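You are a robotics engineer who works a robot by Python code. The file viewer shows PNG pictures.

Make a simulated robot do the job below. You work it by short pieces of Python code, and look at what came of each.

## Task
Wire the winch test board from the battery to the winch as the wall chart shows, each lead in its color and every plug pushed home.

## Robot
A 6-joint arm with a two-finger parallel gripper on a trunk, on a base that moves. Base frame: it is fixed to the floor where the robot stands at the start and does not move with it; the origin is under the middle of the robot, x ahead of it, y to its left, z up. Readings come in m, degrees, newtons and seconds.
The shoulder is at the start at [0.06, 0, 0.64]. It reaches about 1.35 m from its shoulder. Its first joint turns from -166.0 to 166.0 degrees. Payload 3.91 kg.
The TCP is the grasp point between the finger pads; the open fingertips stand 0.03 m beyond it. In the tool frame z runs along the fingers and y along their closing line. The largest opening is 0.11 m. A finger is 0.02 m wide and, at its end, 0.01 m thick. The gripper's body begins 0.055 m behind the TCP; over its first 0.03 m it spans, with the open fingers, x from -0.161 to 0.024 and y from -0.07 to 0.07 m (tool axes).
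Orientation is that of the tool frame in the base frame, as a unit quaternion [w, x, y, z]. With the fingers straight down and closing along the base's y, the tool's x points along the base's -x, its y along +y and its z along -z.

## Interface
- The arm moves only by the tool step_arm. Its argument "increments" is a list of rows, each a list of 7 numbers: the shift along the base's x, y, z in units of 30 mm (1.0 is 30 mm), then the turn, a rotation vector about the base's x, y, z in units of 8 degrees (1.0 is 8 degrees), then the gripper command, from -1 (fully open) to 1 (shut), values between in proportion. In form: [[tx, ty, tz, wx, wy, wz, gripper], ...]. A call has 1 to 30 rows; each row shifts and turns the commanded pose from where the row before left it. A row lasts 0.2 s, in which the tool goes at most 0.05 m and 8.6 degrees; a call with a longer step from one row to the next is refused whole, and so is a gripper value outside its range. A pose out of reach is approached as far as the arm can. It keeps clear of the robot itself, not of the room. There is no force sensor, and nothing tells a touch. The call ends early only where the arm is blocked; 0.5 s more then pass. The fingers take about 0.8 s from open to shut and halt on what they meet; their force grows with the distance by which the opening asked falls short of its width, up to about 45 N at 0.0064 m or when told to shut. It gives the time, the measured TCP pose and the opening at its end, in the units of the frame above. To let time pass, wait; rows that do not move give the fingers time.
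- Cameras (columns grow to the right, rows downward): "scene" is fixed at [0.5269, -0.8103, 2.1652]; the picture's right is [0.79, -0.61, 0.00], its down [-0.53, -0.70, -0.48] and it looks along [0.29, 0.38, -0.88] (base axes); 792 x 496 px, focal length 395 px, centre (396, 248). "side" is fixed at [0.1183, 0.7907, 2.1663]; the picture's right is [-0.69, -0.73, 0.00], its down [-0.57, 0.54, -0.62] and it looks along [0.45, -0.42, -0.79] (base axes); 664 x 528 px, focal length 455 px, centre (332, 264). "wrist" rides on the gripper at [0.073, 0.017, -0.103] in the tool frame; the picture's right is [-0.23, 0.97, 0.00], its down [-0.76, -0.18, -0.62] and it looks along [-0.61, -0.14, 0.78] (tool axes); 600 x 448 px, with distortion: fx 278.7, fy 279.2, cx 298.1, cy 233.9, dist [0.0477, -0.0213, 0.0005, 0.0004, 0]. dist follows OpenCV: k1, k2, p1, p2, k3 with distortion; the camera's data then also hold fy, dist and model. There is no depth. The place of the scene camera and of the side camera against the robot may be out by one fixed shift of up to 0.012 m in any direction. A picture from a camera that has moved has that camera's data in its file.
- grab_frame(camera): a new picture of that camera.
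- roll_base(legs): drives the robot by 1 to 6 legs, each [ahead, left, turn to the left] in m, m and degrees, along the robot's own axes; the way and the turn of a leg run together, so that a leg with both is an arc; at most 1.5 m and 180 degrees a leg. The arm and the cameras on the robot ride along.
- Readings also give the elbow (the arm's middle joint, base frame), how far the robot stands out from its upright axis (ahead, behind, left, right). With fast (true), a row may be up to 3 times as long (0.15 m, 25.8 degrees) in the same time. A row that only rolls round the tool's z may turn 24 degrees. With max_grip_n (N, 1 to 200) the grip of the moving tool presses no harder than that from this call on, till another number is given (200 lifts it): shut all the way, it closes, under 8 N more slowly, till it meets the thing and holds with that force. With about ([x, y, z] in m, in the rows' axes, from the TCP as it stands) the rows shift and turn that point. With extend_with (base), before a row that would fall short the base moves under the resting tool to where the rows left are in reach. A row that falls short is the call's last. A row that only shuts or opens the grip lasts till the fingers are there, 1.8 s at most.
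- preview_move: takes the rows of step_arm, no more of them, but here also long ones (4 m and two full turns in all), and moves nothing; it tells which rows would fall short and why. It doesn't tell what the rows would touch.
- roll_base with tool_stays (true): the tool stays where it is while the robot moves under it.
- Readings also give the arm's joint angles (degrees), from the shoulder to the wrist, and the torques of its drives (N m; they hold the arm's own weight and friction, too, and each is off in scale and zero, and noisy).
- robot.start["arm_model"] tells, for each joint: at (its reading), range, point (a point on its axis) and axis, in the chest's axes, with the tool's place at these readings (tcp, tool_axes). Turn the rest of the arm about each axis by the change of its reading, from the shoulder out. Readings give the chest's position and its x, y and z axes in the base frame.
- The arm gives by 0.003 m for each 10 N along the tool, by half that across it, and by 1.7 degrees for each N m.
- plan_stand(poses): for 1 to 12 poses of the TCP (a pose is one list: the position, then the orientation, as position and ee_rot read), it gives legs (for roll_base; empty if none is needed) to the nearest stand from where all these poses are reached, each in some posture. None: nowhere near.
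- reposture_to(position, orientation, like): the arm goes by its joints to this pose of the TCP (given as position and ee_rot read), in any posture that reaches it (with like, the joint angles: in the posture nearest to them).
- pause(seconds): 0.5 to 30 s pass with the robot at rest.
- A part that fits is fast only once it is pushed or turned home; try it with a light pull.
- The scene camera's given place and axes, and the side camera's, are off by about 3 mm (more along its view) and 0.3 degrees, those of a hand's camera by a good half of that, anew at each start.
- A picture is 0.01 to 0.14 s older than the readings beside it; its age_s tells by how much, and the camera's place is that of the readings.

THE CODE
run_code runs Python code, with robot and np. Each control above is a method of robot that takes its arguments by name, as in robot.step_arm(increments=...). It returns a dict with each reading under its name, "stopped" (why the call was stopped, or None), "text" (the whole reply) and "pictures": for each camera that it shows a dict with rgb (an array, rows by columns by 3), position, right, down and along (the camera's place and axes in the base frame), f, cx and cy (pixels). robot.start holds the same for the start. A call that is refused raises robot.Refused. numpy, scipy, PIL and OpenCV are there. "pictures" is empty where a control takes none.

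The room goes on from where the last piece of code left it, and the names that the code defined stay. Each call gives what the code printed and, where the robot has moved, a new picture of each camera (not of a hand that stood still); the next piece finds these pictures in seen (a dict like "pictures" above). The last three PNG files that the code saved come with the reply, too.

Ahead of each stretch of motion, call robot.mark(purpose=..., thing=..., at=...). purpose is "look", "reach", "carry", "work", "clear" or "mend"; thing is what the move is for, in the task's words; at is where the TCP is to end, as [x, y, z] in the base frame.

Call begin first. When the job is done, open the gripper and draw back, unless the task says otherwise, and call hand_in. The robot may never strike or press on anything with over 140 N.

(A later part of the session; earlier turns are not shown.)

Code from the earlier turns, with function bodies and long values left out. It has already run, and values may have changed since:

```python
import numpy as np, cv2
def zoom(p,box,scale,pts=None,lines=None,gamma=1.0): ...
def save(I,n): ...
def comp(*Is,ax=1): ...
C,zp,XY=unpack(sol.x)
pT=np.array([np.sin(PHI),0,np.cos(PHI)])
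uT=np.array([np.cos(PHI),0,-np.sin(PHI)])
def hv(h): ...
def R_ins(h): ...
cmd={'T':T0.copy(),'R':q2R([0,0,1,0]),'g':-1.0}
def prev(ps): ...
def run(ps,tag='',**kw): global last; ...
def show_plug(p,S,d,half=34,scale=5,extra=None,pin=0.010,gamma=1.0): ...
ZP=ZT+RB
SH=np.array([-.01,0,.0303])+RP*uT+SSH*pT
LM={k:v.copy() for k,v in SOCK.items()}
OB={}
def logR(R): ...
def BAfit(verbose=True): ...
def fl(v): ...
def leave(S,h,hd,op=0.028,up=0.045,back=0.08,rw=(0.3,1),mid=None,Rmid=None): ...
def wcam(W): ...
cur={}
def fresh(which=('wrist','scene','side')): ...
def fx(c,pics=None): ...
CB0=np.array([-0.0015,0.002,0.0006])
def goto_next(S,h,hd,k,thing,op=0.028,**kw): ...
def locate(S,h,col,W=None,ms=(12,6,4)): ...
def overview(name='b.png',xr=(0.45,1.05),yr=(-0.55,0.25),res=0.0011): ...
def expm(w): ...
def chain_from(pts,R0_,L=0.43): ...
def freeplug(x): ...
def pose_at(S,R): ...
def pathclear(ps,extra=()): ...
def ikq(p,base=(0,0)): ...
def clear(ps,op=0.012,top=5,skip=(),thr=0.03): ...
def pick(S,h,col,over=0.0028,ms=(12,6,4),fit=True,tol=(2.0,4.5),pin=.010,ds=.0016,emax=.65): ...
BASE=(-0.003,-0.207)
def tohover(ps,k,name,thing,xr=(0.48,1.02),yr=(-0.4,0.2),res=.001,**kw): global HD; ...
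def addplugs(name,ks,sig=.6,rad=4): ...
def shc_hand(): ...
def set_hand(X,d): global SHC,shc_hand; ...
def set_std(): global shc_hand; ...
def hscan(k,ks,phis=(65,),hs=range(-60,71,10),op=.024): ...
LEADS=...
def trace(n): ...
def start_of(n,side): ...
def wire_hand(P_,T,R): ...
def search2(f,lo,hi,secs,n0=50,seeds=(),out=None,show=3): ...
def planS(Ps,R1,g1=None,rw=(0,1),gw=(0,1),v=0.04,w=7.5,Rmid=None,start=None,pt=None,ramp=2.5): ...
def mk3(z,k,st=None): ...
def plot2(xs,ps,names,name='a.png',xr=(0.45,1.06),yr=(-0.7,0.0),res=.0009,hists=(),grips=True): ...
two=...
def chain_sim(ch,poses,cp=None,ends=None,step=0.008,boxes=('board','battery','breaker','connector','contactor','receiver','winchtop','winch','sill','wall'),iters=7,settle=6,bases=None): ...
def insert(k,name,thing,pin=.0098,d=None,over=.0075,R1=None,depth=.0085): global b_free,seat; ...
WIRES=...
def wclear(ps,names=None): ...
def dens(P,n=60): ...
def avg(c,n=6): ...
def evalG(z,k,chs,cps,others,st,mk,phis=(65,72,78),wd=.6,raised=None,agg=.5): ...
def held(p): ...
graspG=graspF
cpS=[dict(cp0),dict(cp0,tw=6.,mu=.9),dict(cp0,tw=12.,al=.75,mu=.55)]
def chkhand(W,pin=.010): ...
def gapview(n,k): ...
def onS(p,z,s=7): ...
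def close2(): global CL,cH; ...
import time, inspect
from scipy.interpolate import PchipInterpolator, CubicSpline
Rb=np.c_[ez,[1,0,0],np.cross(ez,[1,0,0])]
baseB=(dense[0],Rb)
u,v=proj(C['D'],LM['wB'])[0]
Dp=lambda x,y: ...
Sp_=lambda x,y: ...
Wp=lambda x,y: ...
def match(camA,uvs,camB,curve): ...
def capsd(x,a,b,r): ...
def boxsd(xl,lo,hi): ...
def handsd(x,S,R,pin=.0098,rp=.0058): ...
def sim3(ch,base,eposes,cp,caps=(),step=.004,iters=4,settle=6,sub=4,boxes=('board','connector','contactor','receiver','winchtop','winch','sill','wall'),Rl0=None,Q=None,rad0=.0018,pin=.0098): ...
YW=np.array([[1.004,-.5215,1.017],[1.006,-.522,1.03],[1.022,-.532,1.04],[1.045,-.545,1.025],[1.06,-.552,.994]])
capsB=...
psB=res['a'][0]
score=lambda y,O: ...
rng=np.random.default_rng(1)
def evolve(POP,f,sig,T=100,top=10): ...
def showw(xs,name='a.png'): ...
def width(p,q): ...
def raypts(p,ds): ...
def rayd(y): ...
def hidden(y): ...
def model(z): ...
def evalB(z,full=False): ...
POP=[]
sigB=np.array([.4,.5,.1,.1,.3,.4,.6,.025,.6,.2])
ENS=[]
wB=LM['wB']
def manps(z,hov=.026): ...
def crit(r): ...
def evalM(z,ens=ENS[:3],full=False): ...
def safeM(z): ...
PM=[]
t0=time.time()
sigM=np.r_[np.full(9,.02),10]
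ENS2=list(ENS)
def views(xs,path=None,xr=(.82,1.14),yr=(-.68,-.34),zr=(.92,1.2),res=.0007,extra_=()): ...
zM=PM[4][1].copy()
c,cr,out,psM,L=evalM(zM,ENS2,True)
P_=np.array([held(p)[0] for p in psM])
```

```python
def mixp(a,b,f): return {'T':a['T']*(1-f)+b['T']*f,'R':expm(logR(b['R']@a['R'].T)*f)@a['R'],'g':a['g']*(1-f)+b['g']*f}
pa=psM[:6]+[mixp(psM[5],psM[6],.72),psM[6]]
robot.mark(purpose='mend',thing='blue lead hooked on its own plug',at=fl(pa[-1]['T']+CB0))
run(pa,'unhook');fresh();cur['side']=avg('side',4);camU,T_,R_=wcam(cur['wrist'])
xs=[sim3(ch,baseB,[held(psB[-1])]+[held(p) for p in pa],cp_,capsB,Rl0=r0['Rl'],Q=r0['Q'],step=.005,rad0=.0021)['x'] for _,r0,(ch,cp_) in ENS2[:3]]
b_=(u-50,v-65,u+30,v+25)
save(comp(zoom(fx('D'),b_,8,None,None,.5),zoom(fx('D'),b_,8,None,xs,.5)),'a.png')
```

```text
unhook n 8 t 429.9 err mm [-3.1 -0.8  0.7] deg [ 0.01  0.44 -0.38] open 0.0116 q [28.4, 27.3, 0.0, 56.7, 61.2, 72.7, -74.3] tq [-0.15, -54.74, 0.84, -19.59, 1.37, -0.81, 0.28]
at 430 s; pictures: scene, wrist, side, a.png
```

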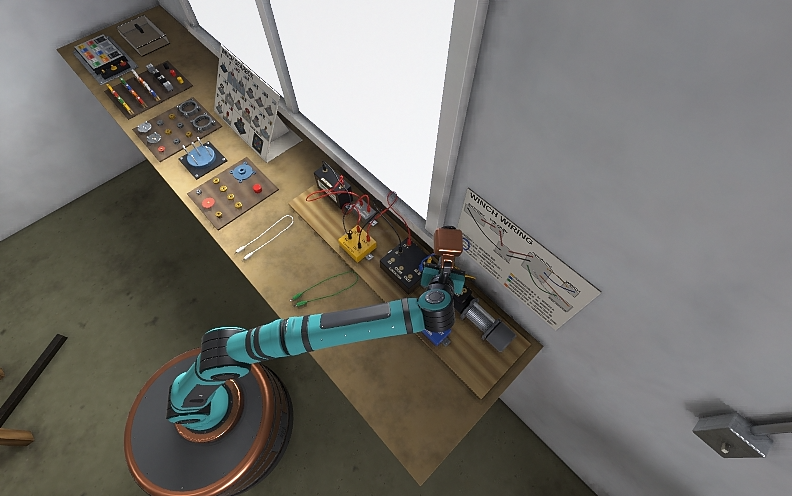

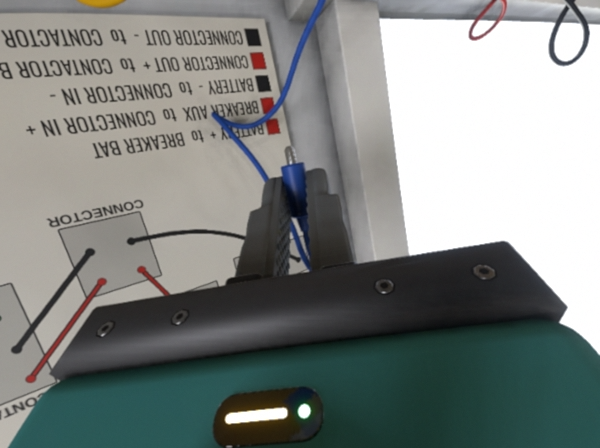

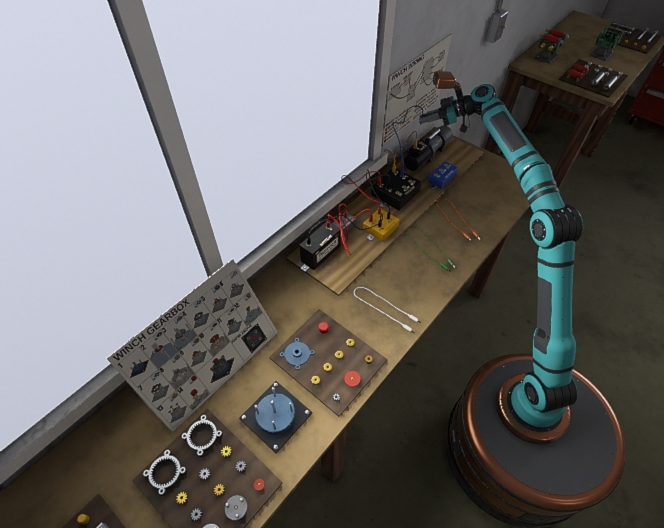

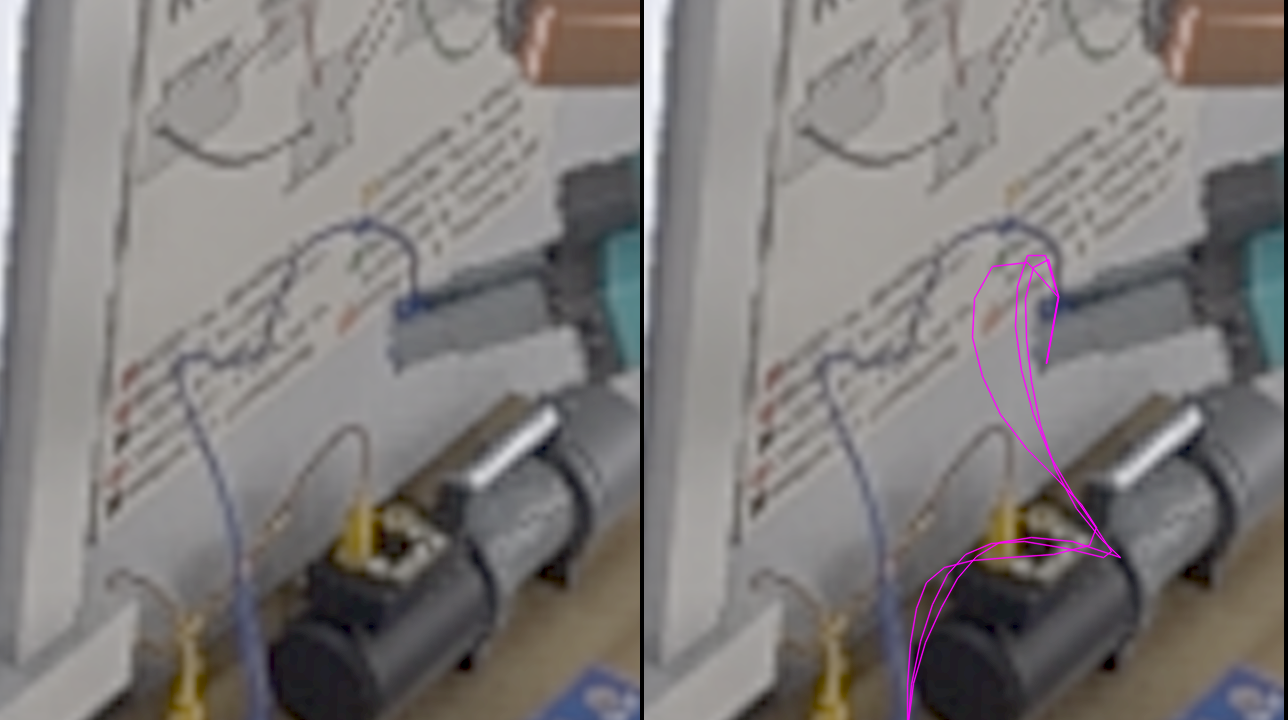

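```python
Du=lambda x,y:(x/8+b_[0],y/8+b_[1])
Dc=[Du(*p) for p in [(262,715),(252,640),(238,550),(215,465),(192,410),(180,370),(195,355),(225,362),(258,355),(272,320),(288,270),(320,238),(365,224),(402,240),(414,280)]]
Wc=[(322,3),(305,35),(293,70),(284,100),(272,119),(255,126),(235,124),(216,115),(228,133),(245,152),(265,178),(296,235),(308,262)]
for i,w_ in enumerate(Wc):
    seg=Dc[:7] if i<4 else Dc[4:10] if i<8 else Dc[6:]
    print(w_,match(camU,[w_],C['D'],seg).round(3))
cur['scene']=avg('scene',4);bx=two(np.array([1.0,-.46,1.08]),40,8)
```

```text
(322, 3) [[ 1.003 -0.42   1.035  0.   ]]
(305, 35) [[ 1.017 -0.427  1.047  0.   ]]
(293, 70) [[ 1.032 -0.432  1.064  0.2  ]]
(284, 100) [[ 1.049 -0.434  1.079  0.2  ]]
(272, 119) [[ 1.067 -0.438  1.088  0.1  ]]
(255, 126) [[ 1.077 -0.451  1.091  0.   ]]
(235, 124) [[ 1.084 -0.465  1.086  0.   ]]
(216, 115) [[ 1.094 -0.476  1.075  0.1  ]]
(228, 133) [[ 1.054 -0.485  1.098  0.   ]]
(245, 152) [[ 1.048 -0.479  1.114  0.2  ]]
(265, 178) [[ 1.041 -0.471  1.135  0.1  ]]
(296, 235) [[ 0.978 -0.491  1.17   0.1  ]]
(308, 262) [[ 0.982 -0.485  1.19   0.   ]]
at 430 s; pictures: a.png
```

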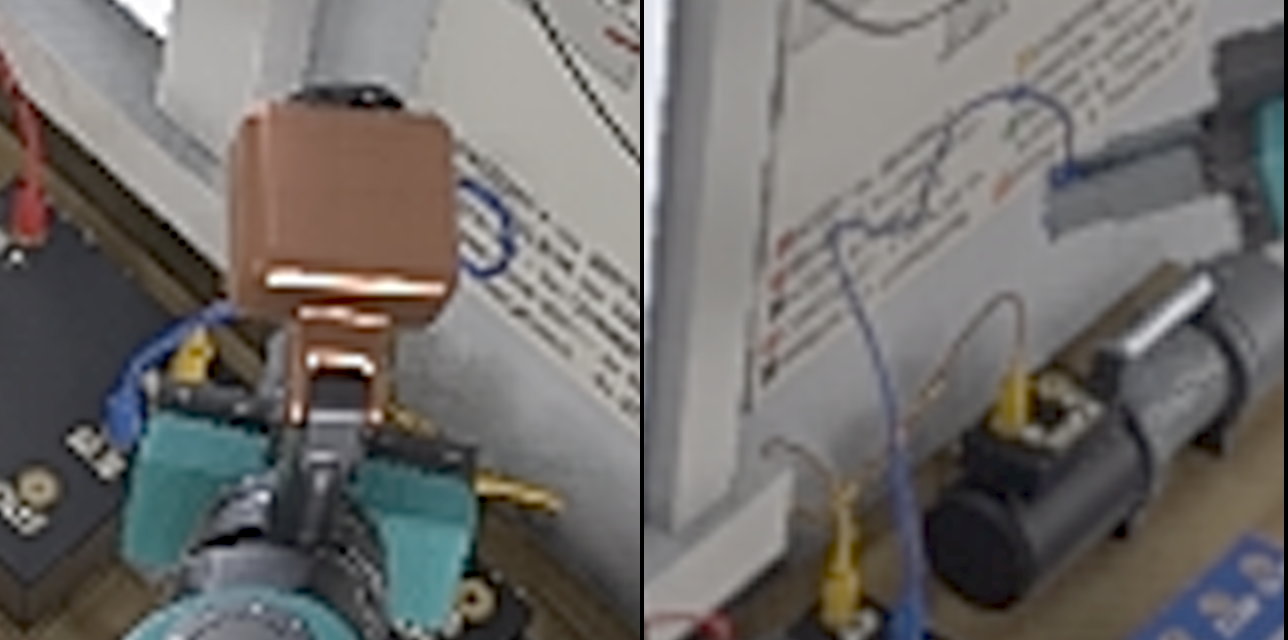

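```python
S1,R1_=held(cmd);print(S1,np.degrees(np.arctan2(*R1_[1::-1,2])))
pts=np.array([[.959,-.401,.964],[.975,-.41,1.003],[1.003,-.42,1.035],[1.032,-.432,1.064],[1.067,-.438,1.088],[1.084,-.46,1.088],[1.08,-.482,1.083],[1.056,-.485,1.098],[1.045,-.476,1.122],[1.033,-.468,1.16],[1.012,-.47,1.195],[.984,-.481,1.197],S1+[0,0,.036]])
s_=np.r_[0,np.cumsum(np.linalg.norm(np.diff(pts,axis=0),axis=1))];dense=np.r_[CubicSpline(s_,pts,bc_type=((1,[0,0,1.]),(1,[0,0,-1.])))(np.linspace(0,s_[-1],200)),[S1]];ch2=chain_from(dense,Rb);print(ch2['l'].sum())
outs={}
for hd in (25,41,55):
    goal=wB+[0,0,.028]-CB0;ps=planS([goal+[-.02,.02,.09],goal+[0,0,.045],goal+[0,0,.012],goal],R_ins(hd),v=.03,rw=(0,.8));ep=[held(cmd)]+[held(p) for p in ps]+[(wB,ps[-1]['R'])];o=[]
    for k_,al,tw,M0 in [(.00115,.9,8,1e-4),(.0006,.8,2,1e-4),(.0006,.6,2,2e-4),(.002,.8,3,1e-4),(.001,1,1,3e-4)]:
        o.append(sim3(ch2,baseB,ep,dict(k=k_,al=al,tw=tw,M0=M0,mu=1,vs=8),capsB,rad0=.0021))
    outs[hd]=(ps,o);print(hd,len(ps),[np.round(crit(r),3).tolist() for r in o])
save(comp(*[views([r['x'] for r in outs[h][1]],[held(p)[0] for p in outs[h][0]],extra_=[YW],res=.001) for h in outs],ax=0),'a.png')
```

```text
[ 0.9728 -0.4854  1.1301] 39.10622682043458
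0.46342343606732644
25 8 [[0.063, 0.0, 0.959], [0.062, 0.0, 0.959], [0.156, 0.0, 0.959], [0.152, 0.0, 0.959], [0.046, 0.0, 0.959]]
41 8 [[0.085, 0.0, 0.959], [0.067, 0.0, 0.959], [0.157, 0.0, 0.959], [0.153, 0.0, 0.959], [0.049, 0.0, 0.959]]
55 8 [[0.151, 0.0, 0.959], [0.075, 0.0, 0.959], [0.159, 0.0, 0.959], [0.154, 0.0, 0.959], [0.051, 0.0, 0.959]]
at 430 s; pictures: a.png
```

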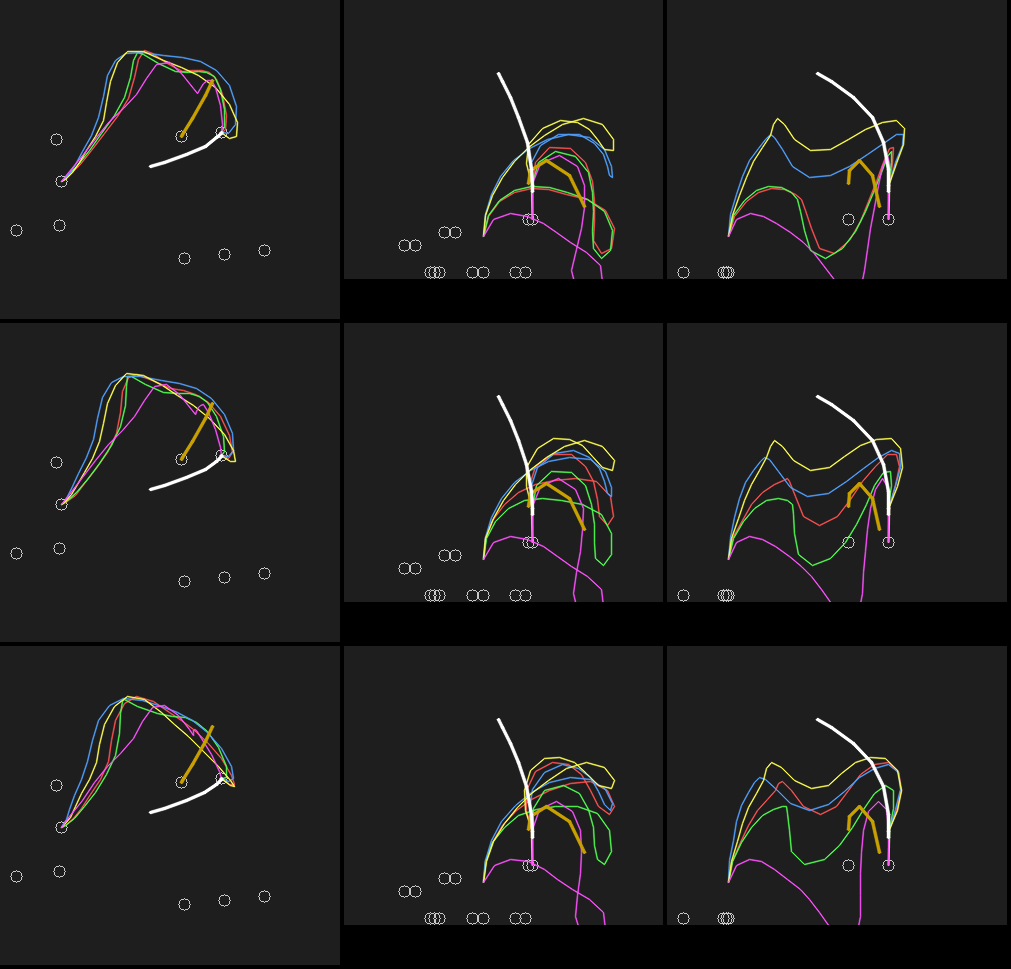

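```python
goal=wB+[0,0,.028]-CB0;ps=planS([goal+[-.02,.02,.09],goal+[0,0,.045],goal+[0,0,.012],goal],R_ins(39),v=.03,rw=(0,.8))
print(clear(ps,.012,4))
tohover(ps,'wB','hover20','blue lead, plug for winch B',xr=None)
save(chkhand(cur['wrist']),'b.png')
```

```text
[(('fingers', 'plug wA'), 21, 7)]
hover20 n 8 t 431.8 err mm [-3.2 -0.9  1.4] deg [ 0.19  0.34 -0.06] open 0.0116 q [31.5, 34.2, 0.0, 58.0, 64.1, 71.7, -83.6] tq [-1.23, -60.61, 0.91, -19.85, 1.32, -0.41, 0.28] 
BA rms 0.83 mount [ 1.7  0.  -3.9 -1.9 -3.8 -2. ] cb [-2.3  1.2  0.7] ep [ 0.7  0.  -1.3] bad []
offset [  2.1   1.7 -29.6] +- [0.7 0.4 0.2]
at 432 s; pictures: scene, wrist, side, a.png, b.png
```

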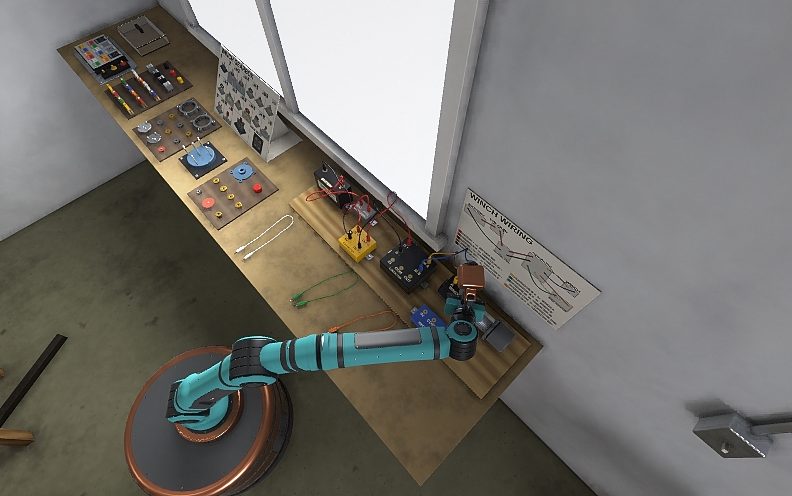

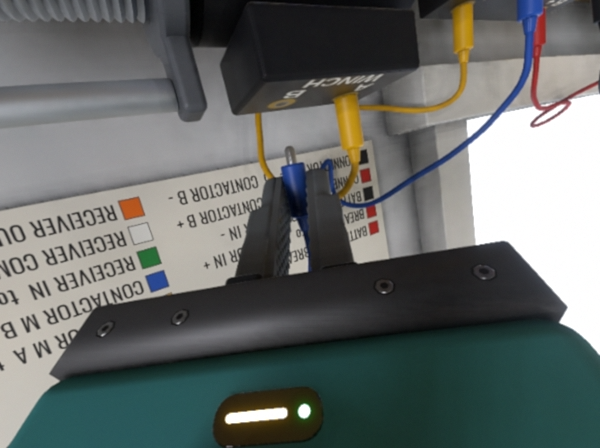

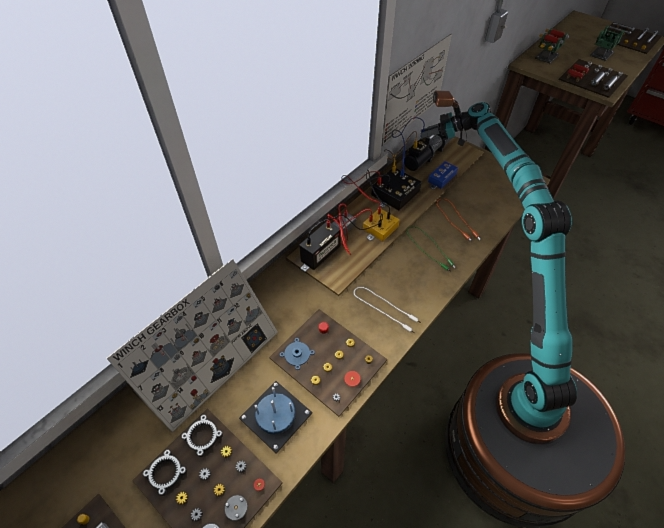

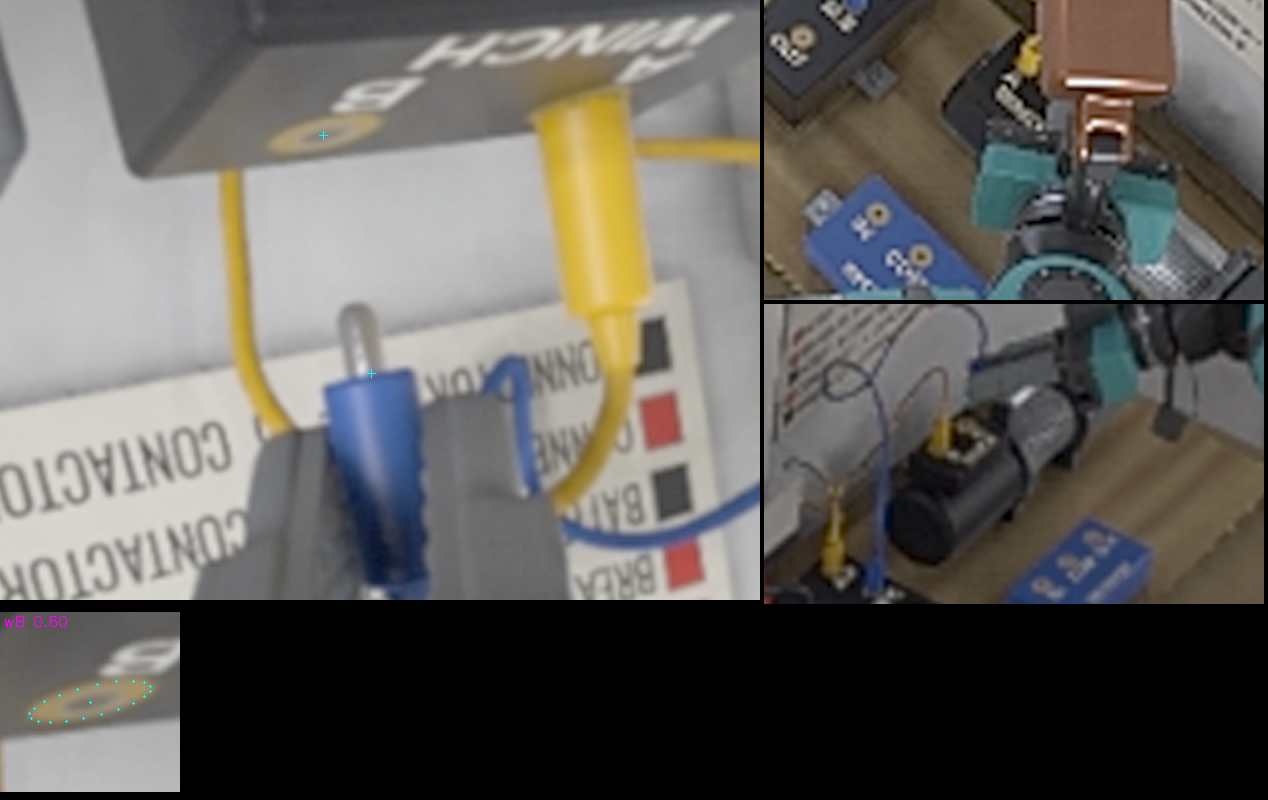

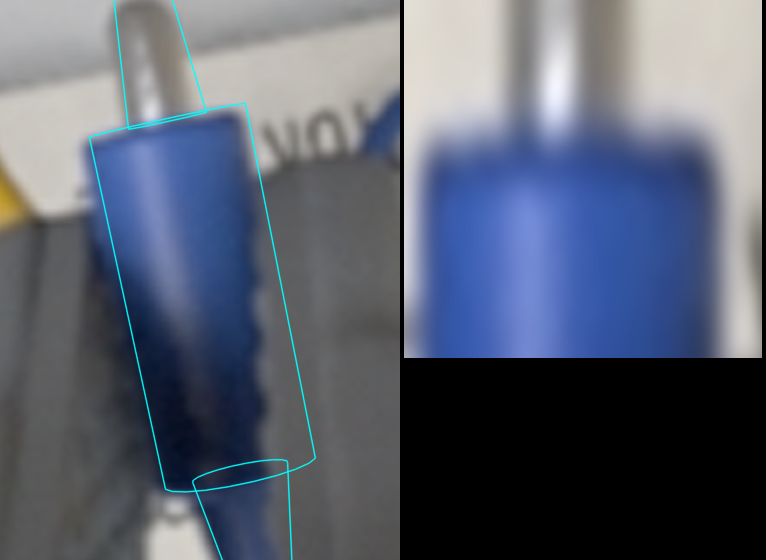

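```python
I1=addplugs('hover20',['wA']);I2=addplugs('hover19',['wA']);OFFS=BAfit()
d,sg=OFFS('hover20','wB',shc_hand());print((d*1e3).round(1),(sg*1e3).round(1),LM['wB'],LM['wA'],np.linalg.norm(LM['wB']-LM['wA']))
print([(n,k) for n,k in OB if k=='wB'])
save(comp(I1,I2),'a.png')
```

```text
hover20 wA 1.59 [ 0.1 -0.6]
hover19 wA 1.59 [-0.1 -1.5]
BA rms 0.83 mount [ 1.7  0.  -3.9 -1.9 -3.8 -2. ] cb [-2.4  1.1  0.6] ep [ 0.7  0.1 -1.3] bad []
[  2.2   1.8 -29.8] [0.7 0.4 0.2] [ 1.0081 -0.5612  0.9809] [ 1.0036 -0.5215  0.9809] 0.03995741700443497
[('S', 'wB'), ('D', 'wB'), ('view8', 'wB'), ('view11', 'wB'), ('hover17', 'wB'), ('hover20', 'wB')]
at 432 s; pictures: a.png
```

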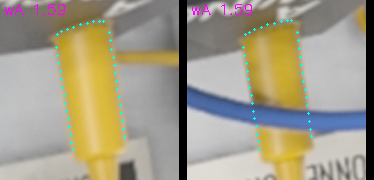

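```python
HANDV=161.9
d,sg=OFFS('hover20','wB',shc_hand())
ok=insert('wB','hover20','blue plug in winch B',d=d,over=.0095);print(ok)
```

```text
d [  2.2   1.8 -29.8]
half n 7 t 433.5 err mm [-5.9 -1.   5.2] deg [ 0.27  0.1  -0.07] open 0.0116 q [31.4, 34.2, 0.0, 60.7, 65.1, 70.4, -86.2] tq [-4.07, -50.85, 1.26, -15.24, 0.06, -0.29, 0.3] 
lag 3.4
home n 5 t 434.6 err mm [-5.5 -1.8 11.1] deg [ 0.26 -0.45 -0.2 ] open 0.0116 q [31.4, 34.2, 0.0, 61.5, 66.0, 70.0, -87.5] tq [-3.95, -37.93, 1.22, -6.54, -2.8, 0.46, 0.41] 
gap -0.3
pull n 4 t 435.5 err mm [-4.4 -0.3 -0.6] deg [ 0.2   0.78 -0.09] open 0.0116 q [31.4, 34.4, 0.0, 60.7, 64.7, 70.8, -86.0] tq [-3.23, -58.01, 1.12, -19.87, 1.78, -1.49, 0.19] 
gap in pull -0.2
True
at 436 s; pictures: scene, wrist, side, a.png
```

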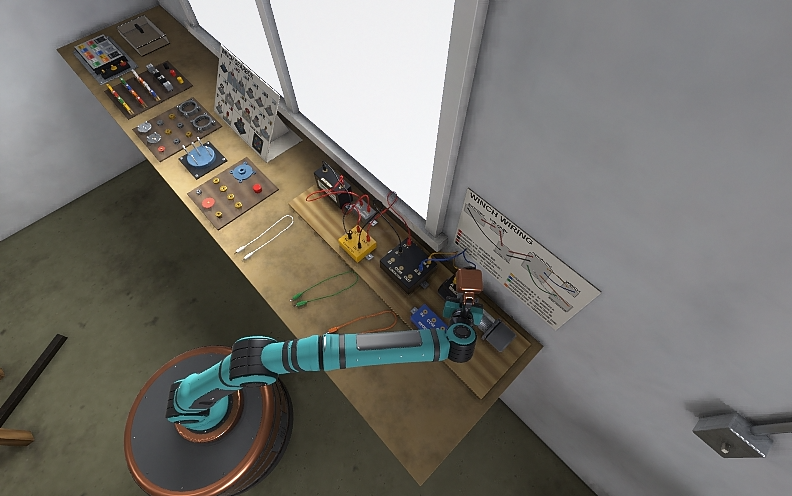

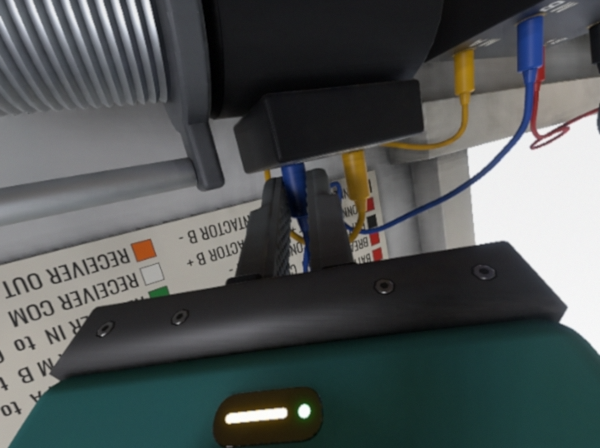

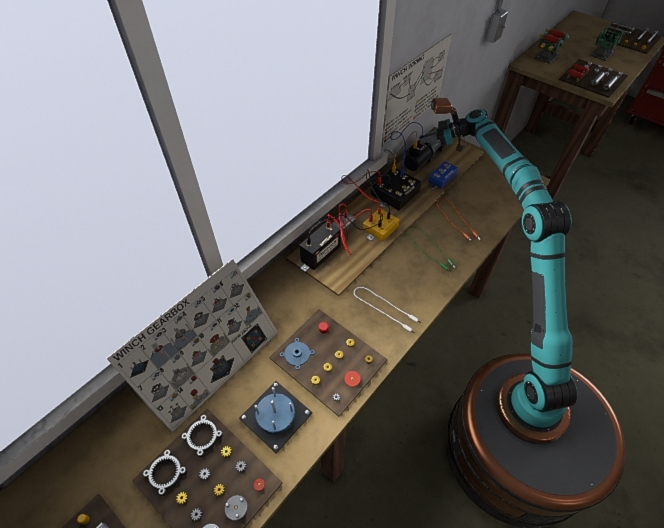

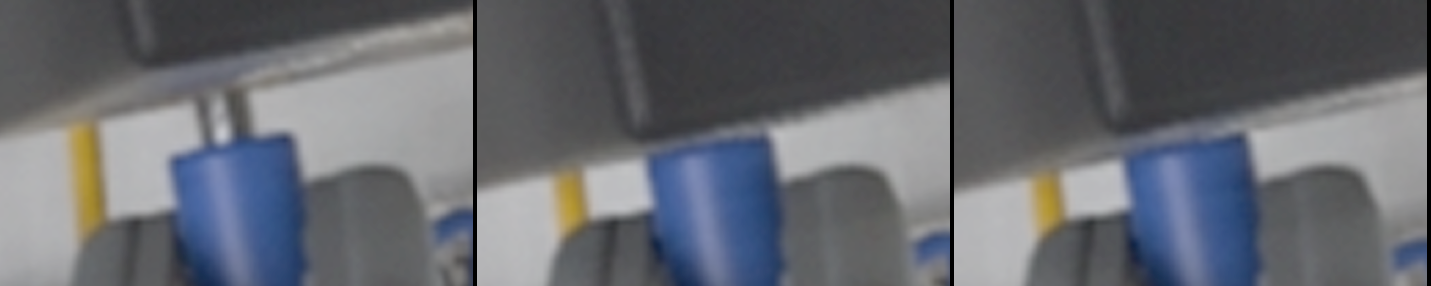

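```python
print(LEADS['green'],LEADS['orange'],list(WIRES))
cur['scene']=avg('scene',4);cur['side']=avg('side',4);overview(xr=(0.42,0.95),yr=(-0.55,0.2),res=.00094)
```

```text
((0.556, -0.197), -3, [(0.65, -0.203), (0.72, -0.212), (0.77, -0.225), (0.787, -0.243), (0.786, -0.262), (0.77, -0.277), (0.73, -0.28), (0.68, -0.271), (0.64, -0.256)], (0.558, -0.227), -15) ((0.588, -0.374), -12, [(0.68, -0.393), (0.72, -0.403), (0.77, -0.418), (0.797, -0.437), (0.804, -0.46), (0.79, -0.483), (0.765, -0.487), (0.73, -0.47), (0.69, -0.449), (0.66, -0.436)], (0.57, -0.406), -15) ['l5', 'l3', 'r1', 'b']
at 436 s; pictures: b.png
```

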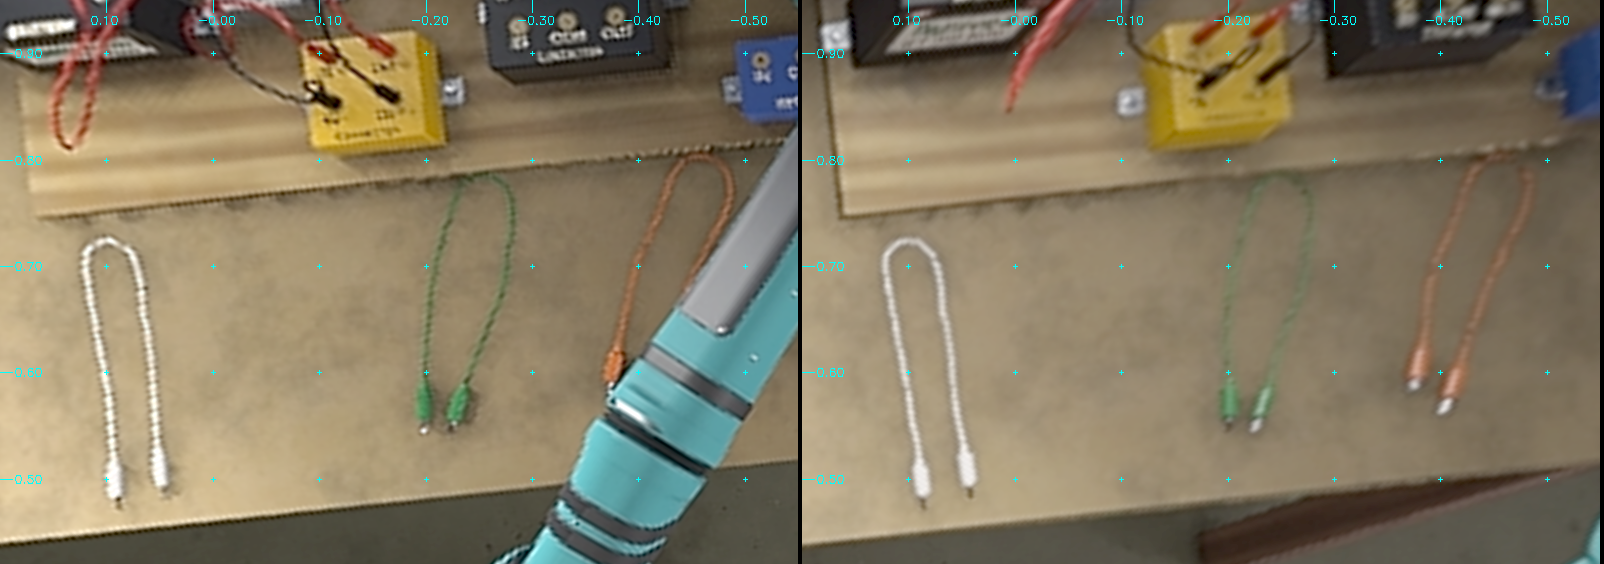

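```python
LEADS['green']=((0.557,-0.198),-3,[(0.65,-0.203),(0.72,-0.214),(0.765,-0.227),(0.784,-0.243),(0.783,-0.263),(0.765,-0.277),(0.73,-0.28),(0.68,-0.269),(0.64,-0.255)],(0.558,-0.228),-15)
LEADS['white']=((0.485,0.089),7,[(0.57,0.099),(0.63,0.108),(0.68,0.119),(0.71,0.119),(0.725,0.102),(0.718,0.08),(0.69,0.069),(0.63,0.062),(0.57,0.054)],(0.494,0.047),4)
SHB=(SH.copy(),pT.copy(),uT.copy(),SHC.copy());set_std()
for k,ks in [('IN',[]),('rIN',['IN']),('COM',['IN','rIN']),('rCOM',['IN','rIN','COM']),('OUT',['IN','rIN','COM','rCOM']),('rOUT',['IN','rIN','COM','rCOM','OUT'])]: hscan(k,ks,(65,))
```

```text
IN 65 -60:-7(cam/nector) -50:-7(cam/nector) -40:-4(cam/nector) -30:ok -20:ok -10:ok! 0:ok! 10:ok 20:ok 30:ok 40:ok 50:ok 60:ok 70:ok
rIN 65 -60:6(bod/tactor) -50:ok -40:ok -30:ok! -20:ok! -10:ok 0:ok 10:ok 20:ok 30:ok 40:ok 50:ok 60:ok 70:ok
COM 65 -60:-7(cam/nector) -50:-4(cam/nector) -40:-4(fin/lug IN) -30:0(fin/lug IN) -20:3(fin/lug IN) -10:7(fin/lug IN)! 0:10(fin/lug IN) 10:ok 20:ok 30:ok 40:ok 50:ok 60:7(cam/ceiver) 70:-1(cam/ceiver)
rCOM 65 -60:-3(fin/ug rIN) -50:-3(fin/ug rIN) -40:-6(fin/ug rIN) -30:-2(fin/ug rIN)! -20:0(fin/ug rIN)! -10:3(fin/ug rIN) 0:7(fin/ug rIN) 10:ok 20:ok 30:ok 40:ok 50:ok 60:ok 70:ok
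OUT 65 -60:-4(fin/ug COM) -50:-3(fin/ug COM) -40:-4(fin/ug COM) -30:0(fin/ug COM) -20:3(fin/ug COM)! -10:7(fin/ug COM)! 0:10(fin/ug COM) 10:ok 20:ok 30:ok 40:ok 50:11(cam/ceiver) 60:-5(cam/ceiver) 70:-5(cam/ceiver)
rOUT 65 -60:-3(fin/g rCOM) -50:-3(fin/g rCOM) -40:-6(fin/g rCOM) -30:-2(fin/g rCOM)! -20:0(fin/g rCOM)! -10:3(fin/g rCOM) 0:7(fin/g rCOM) 10:ok 20:ok 30:ok 40:ok 50:ok 60:ok 70:ok
at 436 s; pictures: none, as the robot has not moved
```

```python
othG=np.r_[trace('orange'),trace('white')]
OG={}
for side in 'LR':
    ch,st=start_of('green',side)
    def mkS(z,k,st):
        return mk3(np.r_[z[0:3],z[3:6],(z[3:6]+LM[k]+[0,0,.09])/2,z[6:9]],k,st)
    f=lambda z:evalG(z,'IN',[ch]*3,cpS,othG,st,mkS)
    lo=[.55,-.40,.95,.68,-.45,.97,-25,5,10];hi=[.72,-.08,1.15,.90,-.15,1.15,30,45,45]
    OG[side]=search2(f,lo,hi,90,n0=25,seeds=[[.6,-.22,1.0,.78,-.28,1.05,5,20,20],[.6,-.2,1.08,.78,-.28,1.12,5,20,20]])
I=[plot2(OG[s][0][2],OG[s][0][3],['orange','white'],'a.png',xr=(0.45,1.0),yr=(-0.6,0.0),res=.001) for s in 'LR'];save(comp(*I),'a.png')
```

```text
L 0.423
n 235
  0.004 0.01 19 [ 0.62 -0.3   0.95  0.86 -0.45  1.03 -4.64 18.22 10.  ] [(array([ 0.731, -0.341,  0.865]), -25, 7), (array([ 0.716, -0.336,  0.865]), -24, 8), (array([ 0.73 , -0.341,  0.865]), -26, 7)]
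  0.004 0.01 19 [ 0.65 -0.25  0.96  0.9  -0.42  1.07  8.07 11.38 10.  ] [(array([ 0.737, -0.302,  0.865]), -33, 8), (array([ 0.731, -0.33 ,  0.865]), -26, 7), (array([ 0.73 , -0.316,  0.865]), -29, 7)]
  0.004 0.01 20 [  0.6   -0.33   0.95   0.85  -0.43   1.08 -11.73  10.97  10.22] [(array([ 0.729, -0.357,  0.865]), -20, 7), (array([ 0.712, -0.347,  0.865]), -19, 8), (array([ 0.725, -0.355,  0.865]), -21, 7)]
L 0.423
n 234
  0.006 0.012 21 [ 0.66 -0.16  0.99  0.69 -0.45  0.97  5.79 27.2  37.14] [(array([ 0.649, -0.223,  0.865]), -19, 2), (array([ 0.634, -0.214,  0.865]), 3, 1), (array([ 0.648, -0.217,  0.866]), -15, 0)]
  0.005 0.011 20 [ 0.66 -0.2   1.02  0.68 -0.45  0.98  0.97 19.14 34.68] [(array([ 0.651, -0.229,  0.865]), -17, 2), (array([ 0.635, -0.216,  0.865]), 4, 1), (array([ 0.648, -0.224,  0.866]), -13, 0)]
  0.005 0.011 20 [ 0.69 -0.22  1.03  0.68 -0.45  0.97  1.12 21.49 33.55] [(array([ 0.65 , -0.227,  0.865]), -18, 2), (array([ 0.635, -0.216,  0.865]), 4, 1), (array([ 0.649, -0.222,  0.866]), -14, 0)]
at 436 s; pictures: a.png
```

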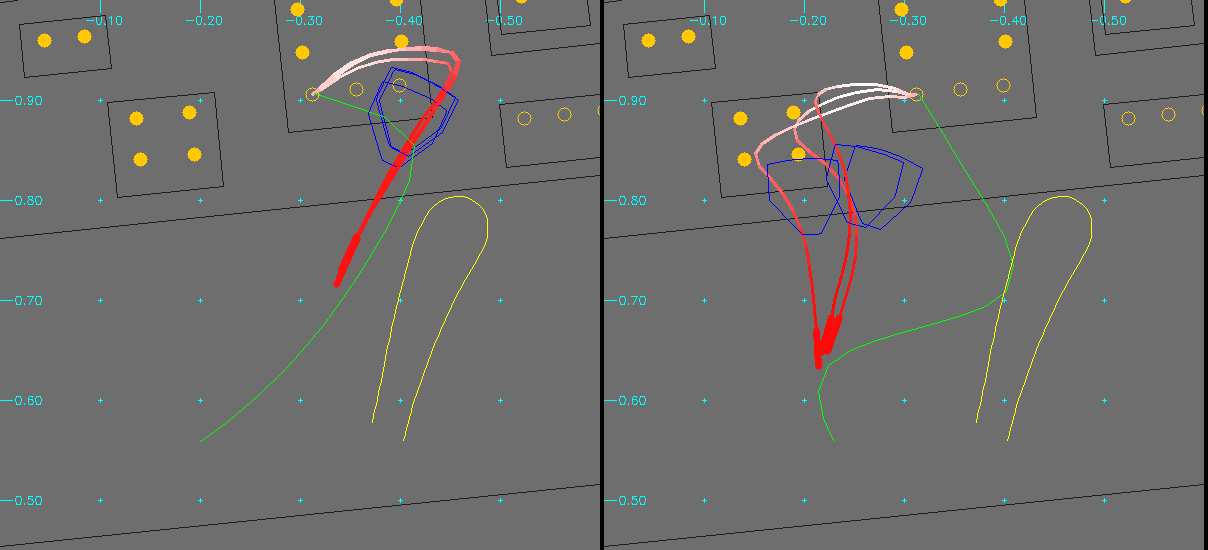

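```python
chG,stG=start_of('green','L')
cpT=cpS+[dict(cpS[0],k=.0006,M0=6e-5,mp=.35,tw=6),dict(cpS[1],k=.0018,mp=.35,tw=3),dict(cpS[1],k=.0007,tw=2,al=.7)]
cand={'best':OG['L'][0][1],'b2':OG['L'][1][1],'dir':[.62,-.22,.98,.80,-.30,1.03,5,20,15],'dir_r':[.62,-.25,.98,.82,-.36,1.03,3,18,15],'high':[.60,-.22,1.06,.80,-.32,1.10,5,20,15]}
Is=[]
for n,z in cand.items():
    ps=mkS(np.array(z),'IN',stG);fin=pose_at(LM['IN'],ps[-1]['R']);xs=[];hs=[]
    for cp_ in cpT:
        x,_,hist=chain_sim(chG,[dict(stG)]+ps+[fin],cp_,step=.014,iters=5,settle=10);xs.append(x);hs.append(hist)
    print(n,len(ps),round(pathclear(ps[2:]),3),[(freeplug(x)[0][:2].round(2).tolist(),)+freeplug(x)[1:]+(round(graspG(x,['IN'],(65,72,78),othG)[0]*1e3),) for x in xs])
    Is.append(plot2(xs,ps,['orange'],'a.png',xr=(0.5,1.05),yr=(-0.6,-.12),res=.0015,grips=False))
save(comp(*Is),'a.png')
```

```text
L 0.423
best 19 0.04 [([0.73, -0.34], -25, 7, 9), ([0.72, -0.34], -24, 8, 12), ([0.73, -0.34], -26, 7, 9), ([0.65, -0.28], -21, 0, 24), ([0.73, -0.35], -21, 7, 9), ([0.66, -0.29], -30, 0, 24)]
b2 19 0.04 [([0.74, -0.3], -33, 8, 12), ([0.74, -0.33], -30, 7, 9), ([0.74, -0.32], -34, 7, 9), ([0.67, -0.29], -23, 1, 11), ([0.77, -0.36], -34, 10, -11), ([0.68, -0.29], -25, 0, 9)]
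dir 18 0.04 [([0.71, -0.29], -27, 4, 1), ([0.7, -0.28], -28, 3, -1), ([0.71, -0.29], -30, 4, 1), ([0.62, -0.25], -20, 0, 26), ([0.71, -0.3], -32, 5, 4), ([0.61, -0.25], -27, 0, 26)]
dir_r 18 0.04 [([0.71, -0.31], -26, 5, 4), ([0.69, -0.3], -26, 3, -1), ([0.71, -0.31], -27, 5, 4), ([0.63, -0.26], -19, 0, 26), ([0.71, -0.32], -28, 5, 4), ([0.62, -0.26], -28, 0, 26)]
high 19 0.04 [([0.71, -0.31], -30, 5, 4), ([0.71, -0.3], -26, 5, 4), ([0.72, -0.31], -32, 4, 1), ([0.64, -0.26], -20, 0, 26), ([0.73, -0.32], -29, 7, 9), ([0.64, -0.26], -26, 0, 26)]
at 436 s; pictures: a.png
```

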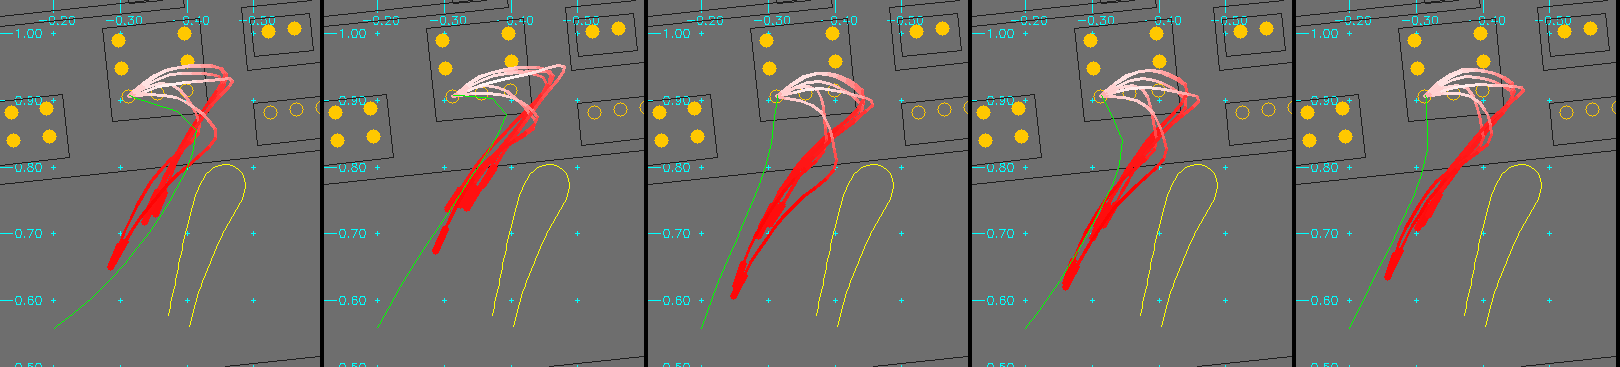

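```python
hscan('rIN',['IN'],(70,74,78),hs=range(0,51,10))
WIRES.pop('b',None)
SG=np.array([0.557,-0.198,ZP]);p0,ps=leave(SG,-3,39,.023,back=.07,rw=(.22,1))
print(len(ps),wclear(ps),np.array([p['T'] for p in ps[::3]]).round(2).tolist(),[np.round(ikq(p,BASE)).tolist() for p in ps[::4]])
goto_next(SG,-3,39,'wB','green lead, left plug',op=.023,back=.07,rw=(.22,1))
S_,h_,e_,cam_,T_,R_=locate(SG,-3,'green');print(S_,h_,e_);save(show_plug(cam_,S_,hv(h_),50,6,pin=.014),'a.png')
```

```text
rIN 70 0:ok 10:ok 20:ok 30:ok 40:ok 50:ok
rIN 74 0:4(cam/table) 10:4(cam/table) 20:4(cam/table) 30:4(cam/table) 40:4(cam/table) 50:4(cam/table)
rIN 78 0:-5(cam/table) 10:-5(cam/table) 20:-5(cam/table) 30:-5(cam/table) 40:-5(cam/table) 50:-5(cam/table)
19 {} [[0.99, -0.58, 1.01], [0.9, -0.58, 1.03], [0.82, -0.51, 1.04], [0.75, -0.42, 1.03], [0.68, -0.33, 1.01], [0.61, -0.25, 0.98], [0.58, -0.2, 0.94]] [[39.0, 73.0, 1.0], [26.0, 73.0, 1.0], [15.0, 78.0, 1.0], [9.0, 91.0, 1.0], [7.0, 104.0, 1.0]]
19 [(('fingers', 'plug wB'), 1, 0), (('fingers', 'winchtop'), 5, 0), (('fingers', 'plug wA'), 16, 0), (('fingers', 'winch'), 25, 0)] at grip [(('fingers', 'table'), 0, 0), (('housing', 'table'), 19, 0), (('housing', 'board'), 25, 0)]
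open n 1 t 436.4 err mm [-2.9  0.9 -0.8] deg [-0.18  0.6  -0.53] open 0.0233 q [31.2, 34.2, 0.0, 60.9, 64.8, 70.0, -86.2] tq [-0.26, -61.94, 0.99, -19.83, 1.46, -0.34, 0.35] 
pre n 19 t 441.3 err mm [-1.7  1.5  2.1] deg [-0.32  0.44 -0.1 ] open 0.0233 q [-0.4, 2.2, 0.0, 103.7, 1.1, 99.3, 3.1] tq [-0.59, -28.4, 0.76, -18.59, 0.16, 0.22, 0.26] 
[ 0.5565 -0.1987  0.866 ] 0.19334895390228685 0.27785125730896687
at 441 s; pictures: scene, wrist, side, a.png
```

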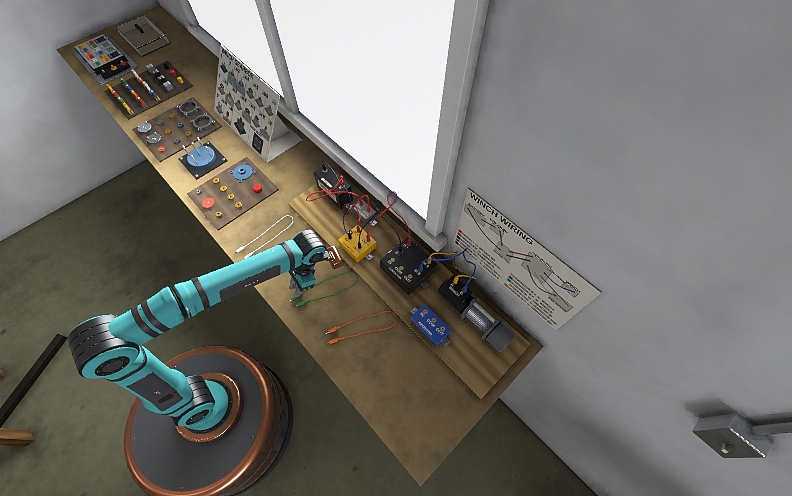

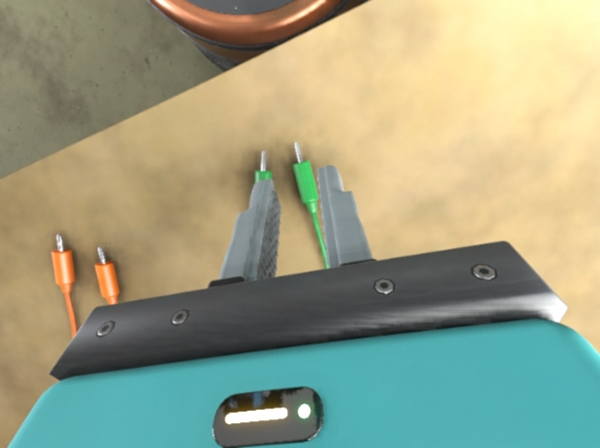

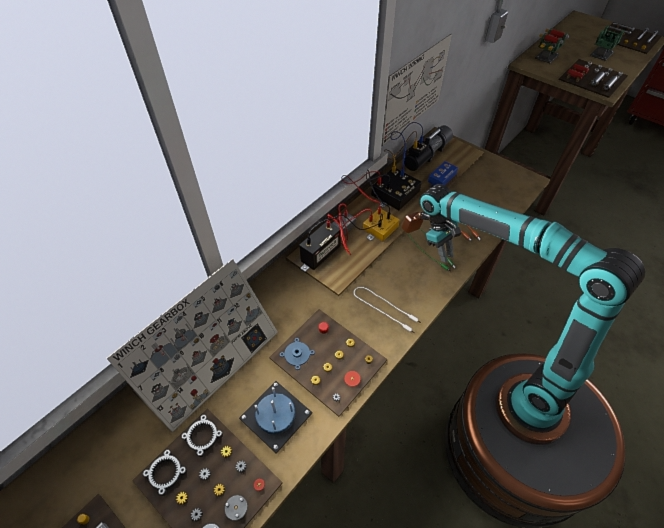

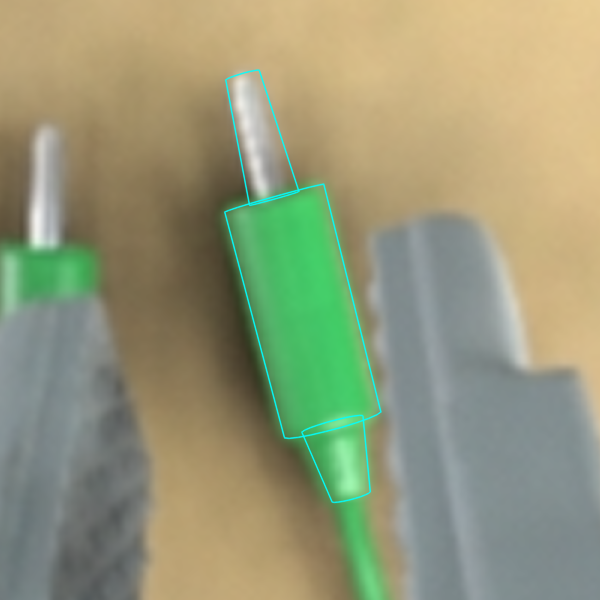

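```python
pick(S_,h_,'green',fit=False,over=.0022,pin=.014)
```

```text
plug [ 0.5565 -0.1987  0.866 ] 0.2 0
[(('fingers', 'table'), -2, 0), (('housing', 'table'), 17, 0), (('housing', 'board'), 21, 0)]
down n 5 t 442.6 err mm [-2.2  0.   0.3] deg [-0.27  0.54 -0.37] open 0.0233 q [-0.9, 3.4, 0.0, 107.2, 0.1, 94.7, 0.8] tq [-0.55, -29.84, 1.02, -17.33, 0.31, 0.39, 0.23] 
at bottom: along 2.0 side 1.1 dh 0.1 e 0.5 corner z 0.8594
close n 1 t 443.1 err mm [-2.9 -1.2  1.9] deg [-0.52  0.18 -0.43] open 0.0102 q [-1.0, 3.2, 0.0, 107.4, -0.1, 94.4, 0.9] tq [-0.58, -28.83, 1.34, -18.53, 0.07, 0.14, 0.35] 
in hand [ 1.66 -0.03] 159.5
at 443 s; pictures: scene, wrist, side, a.png
```

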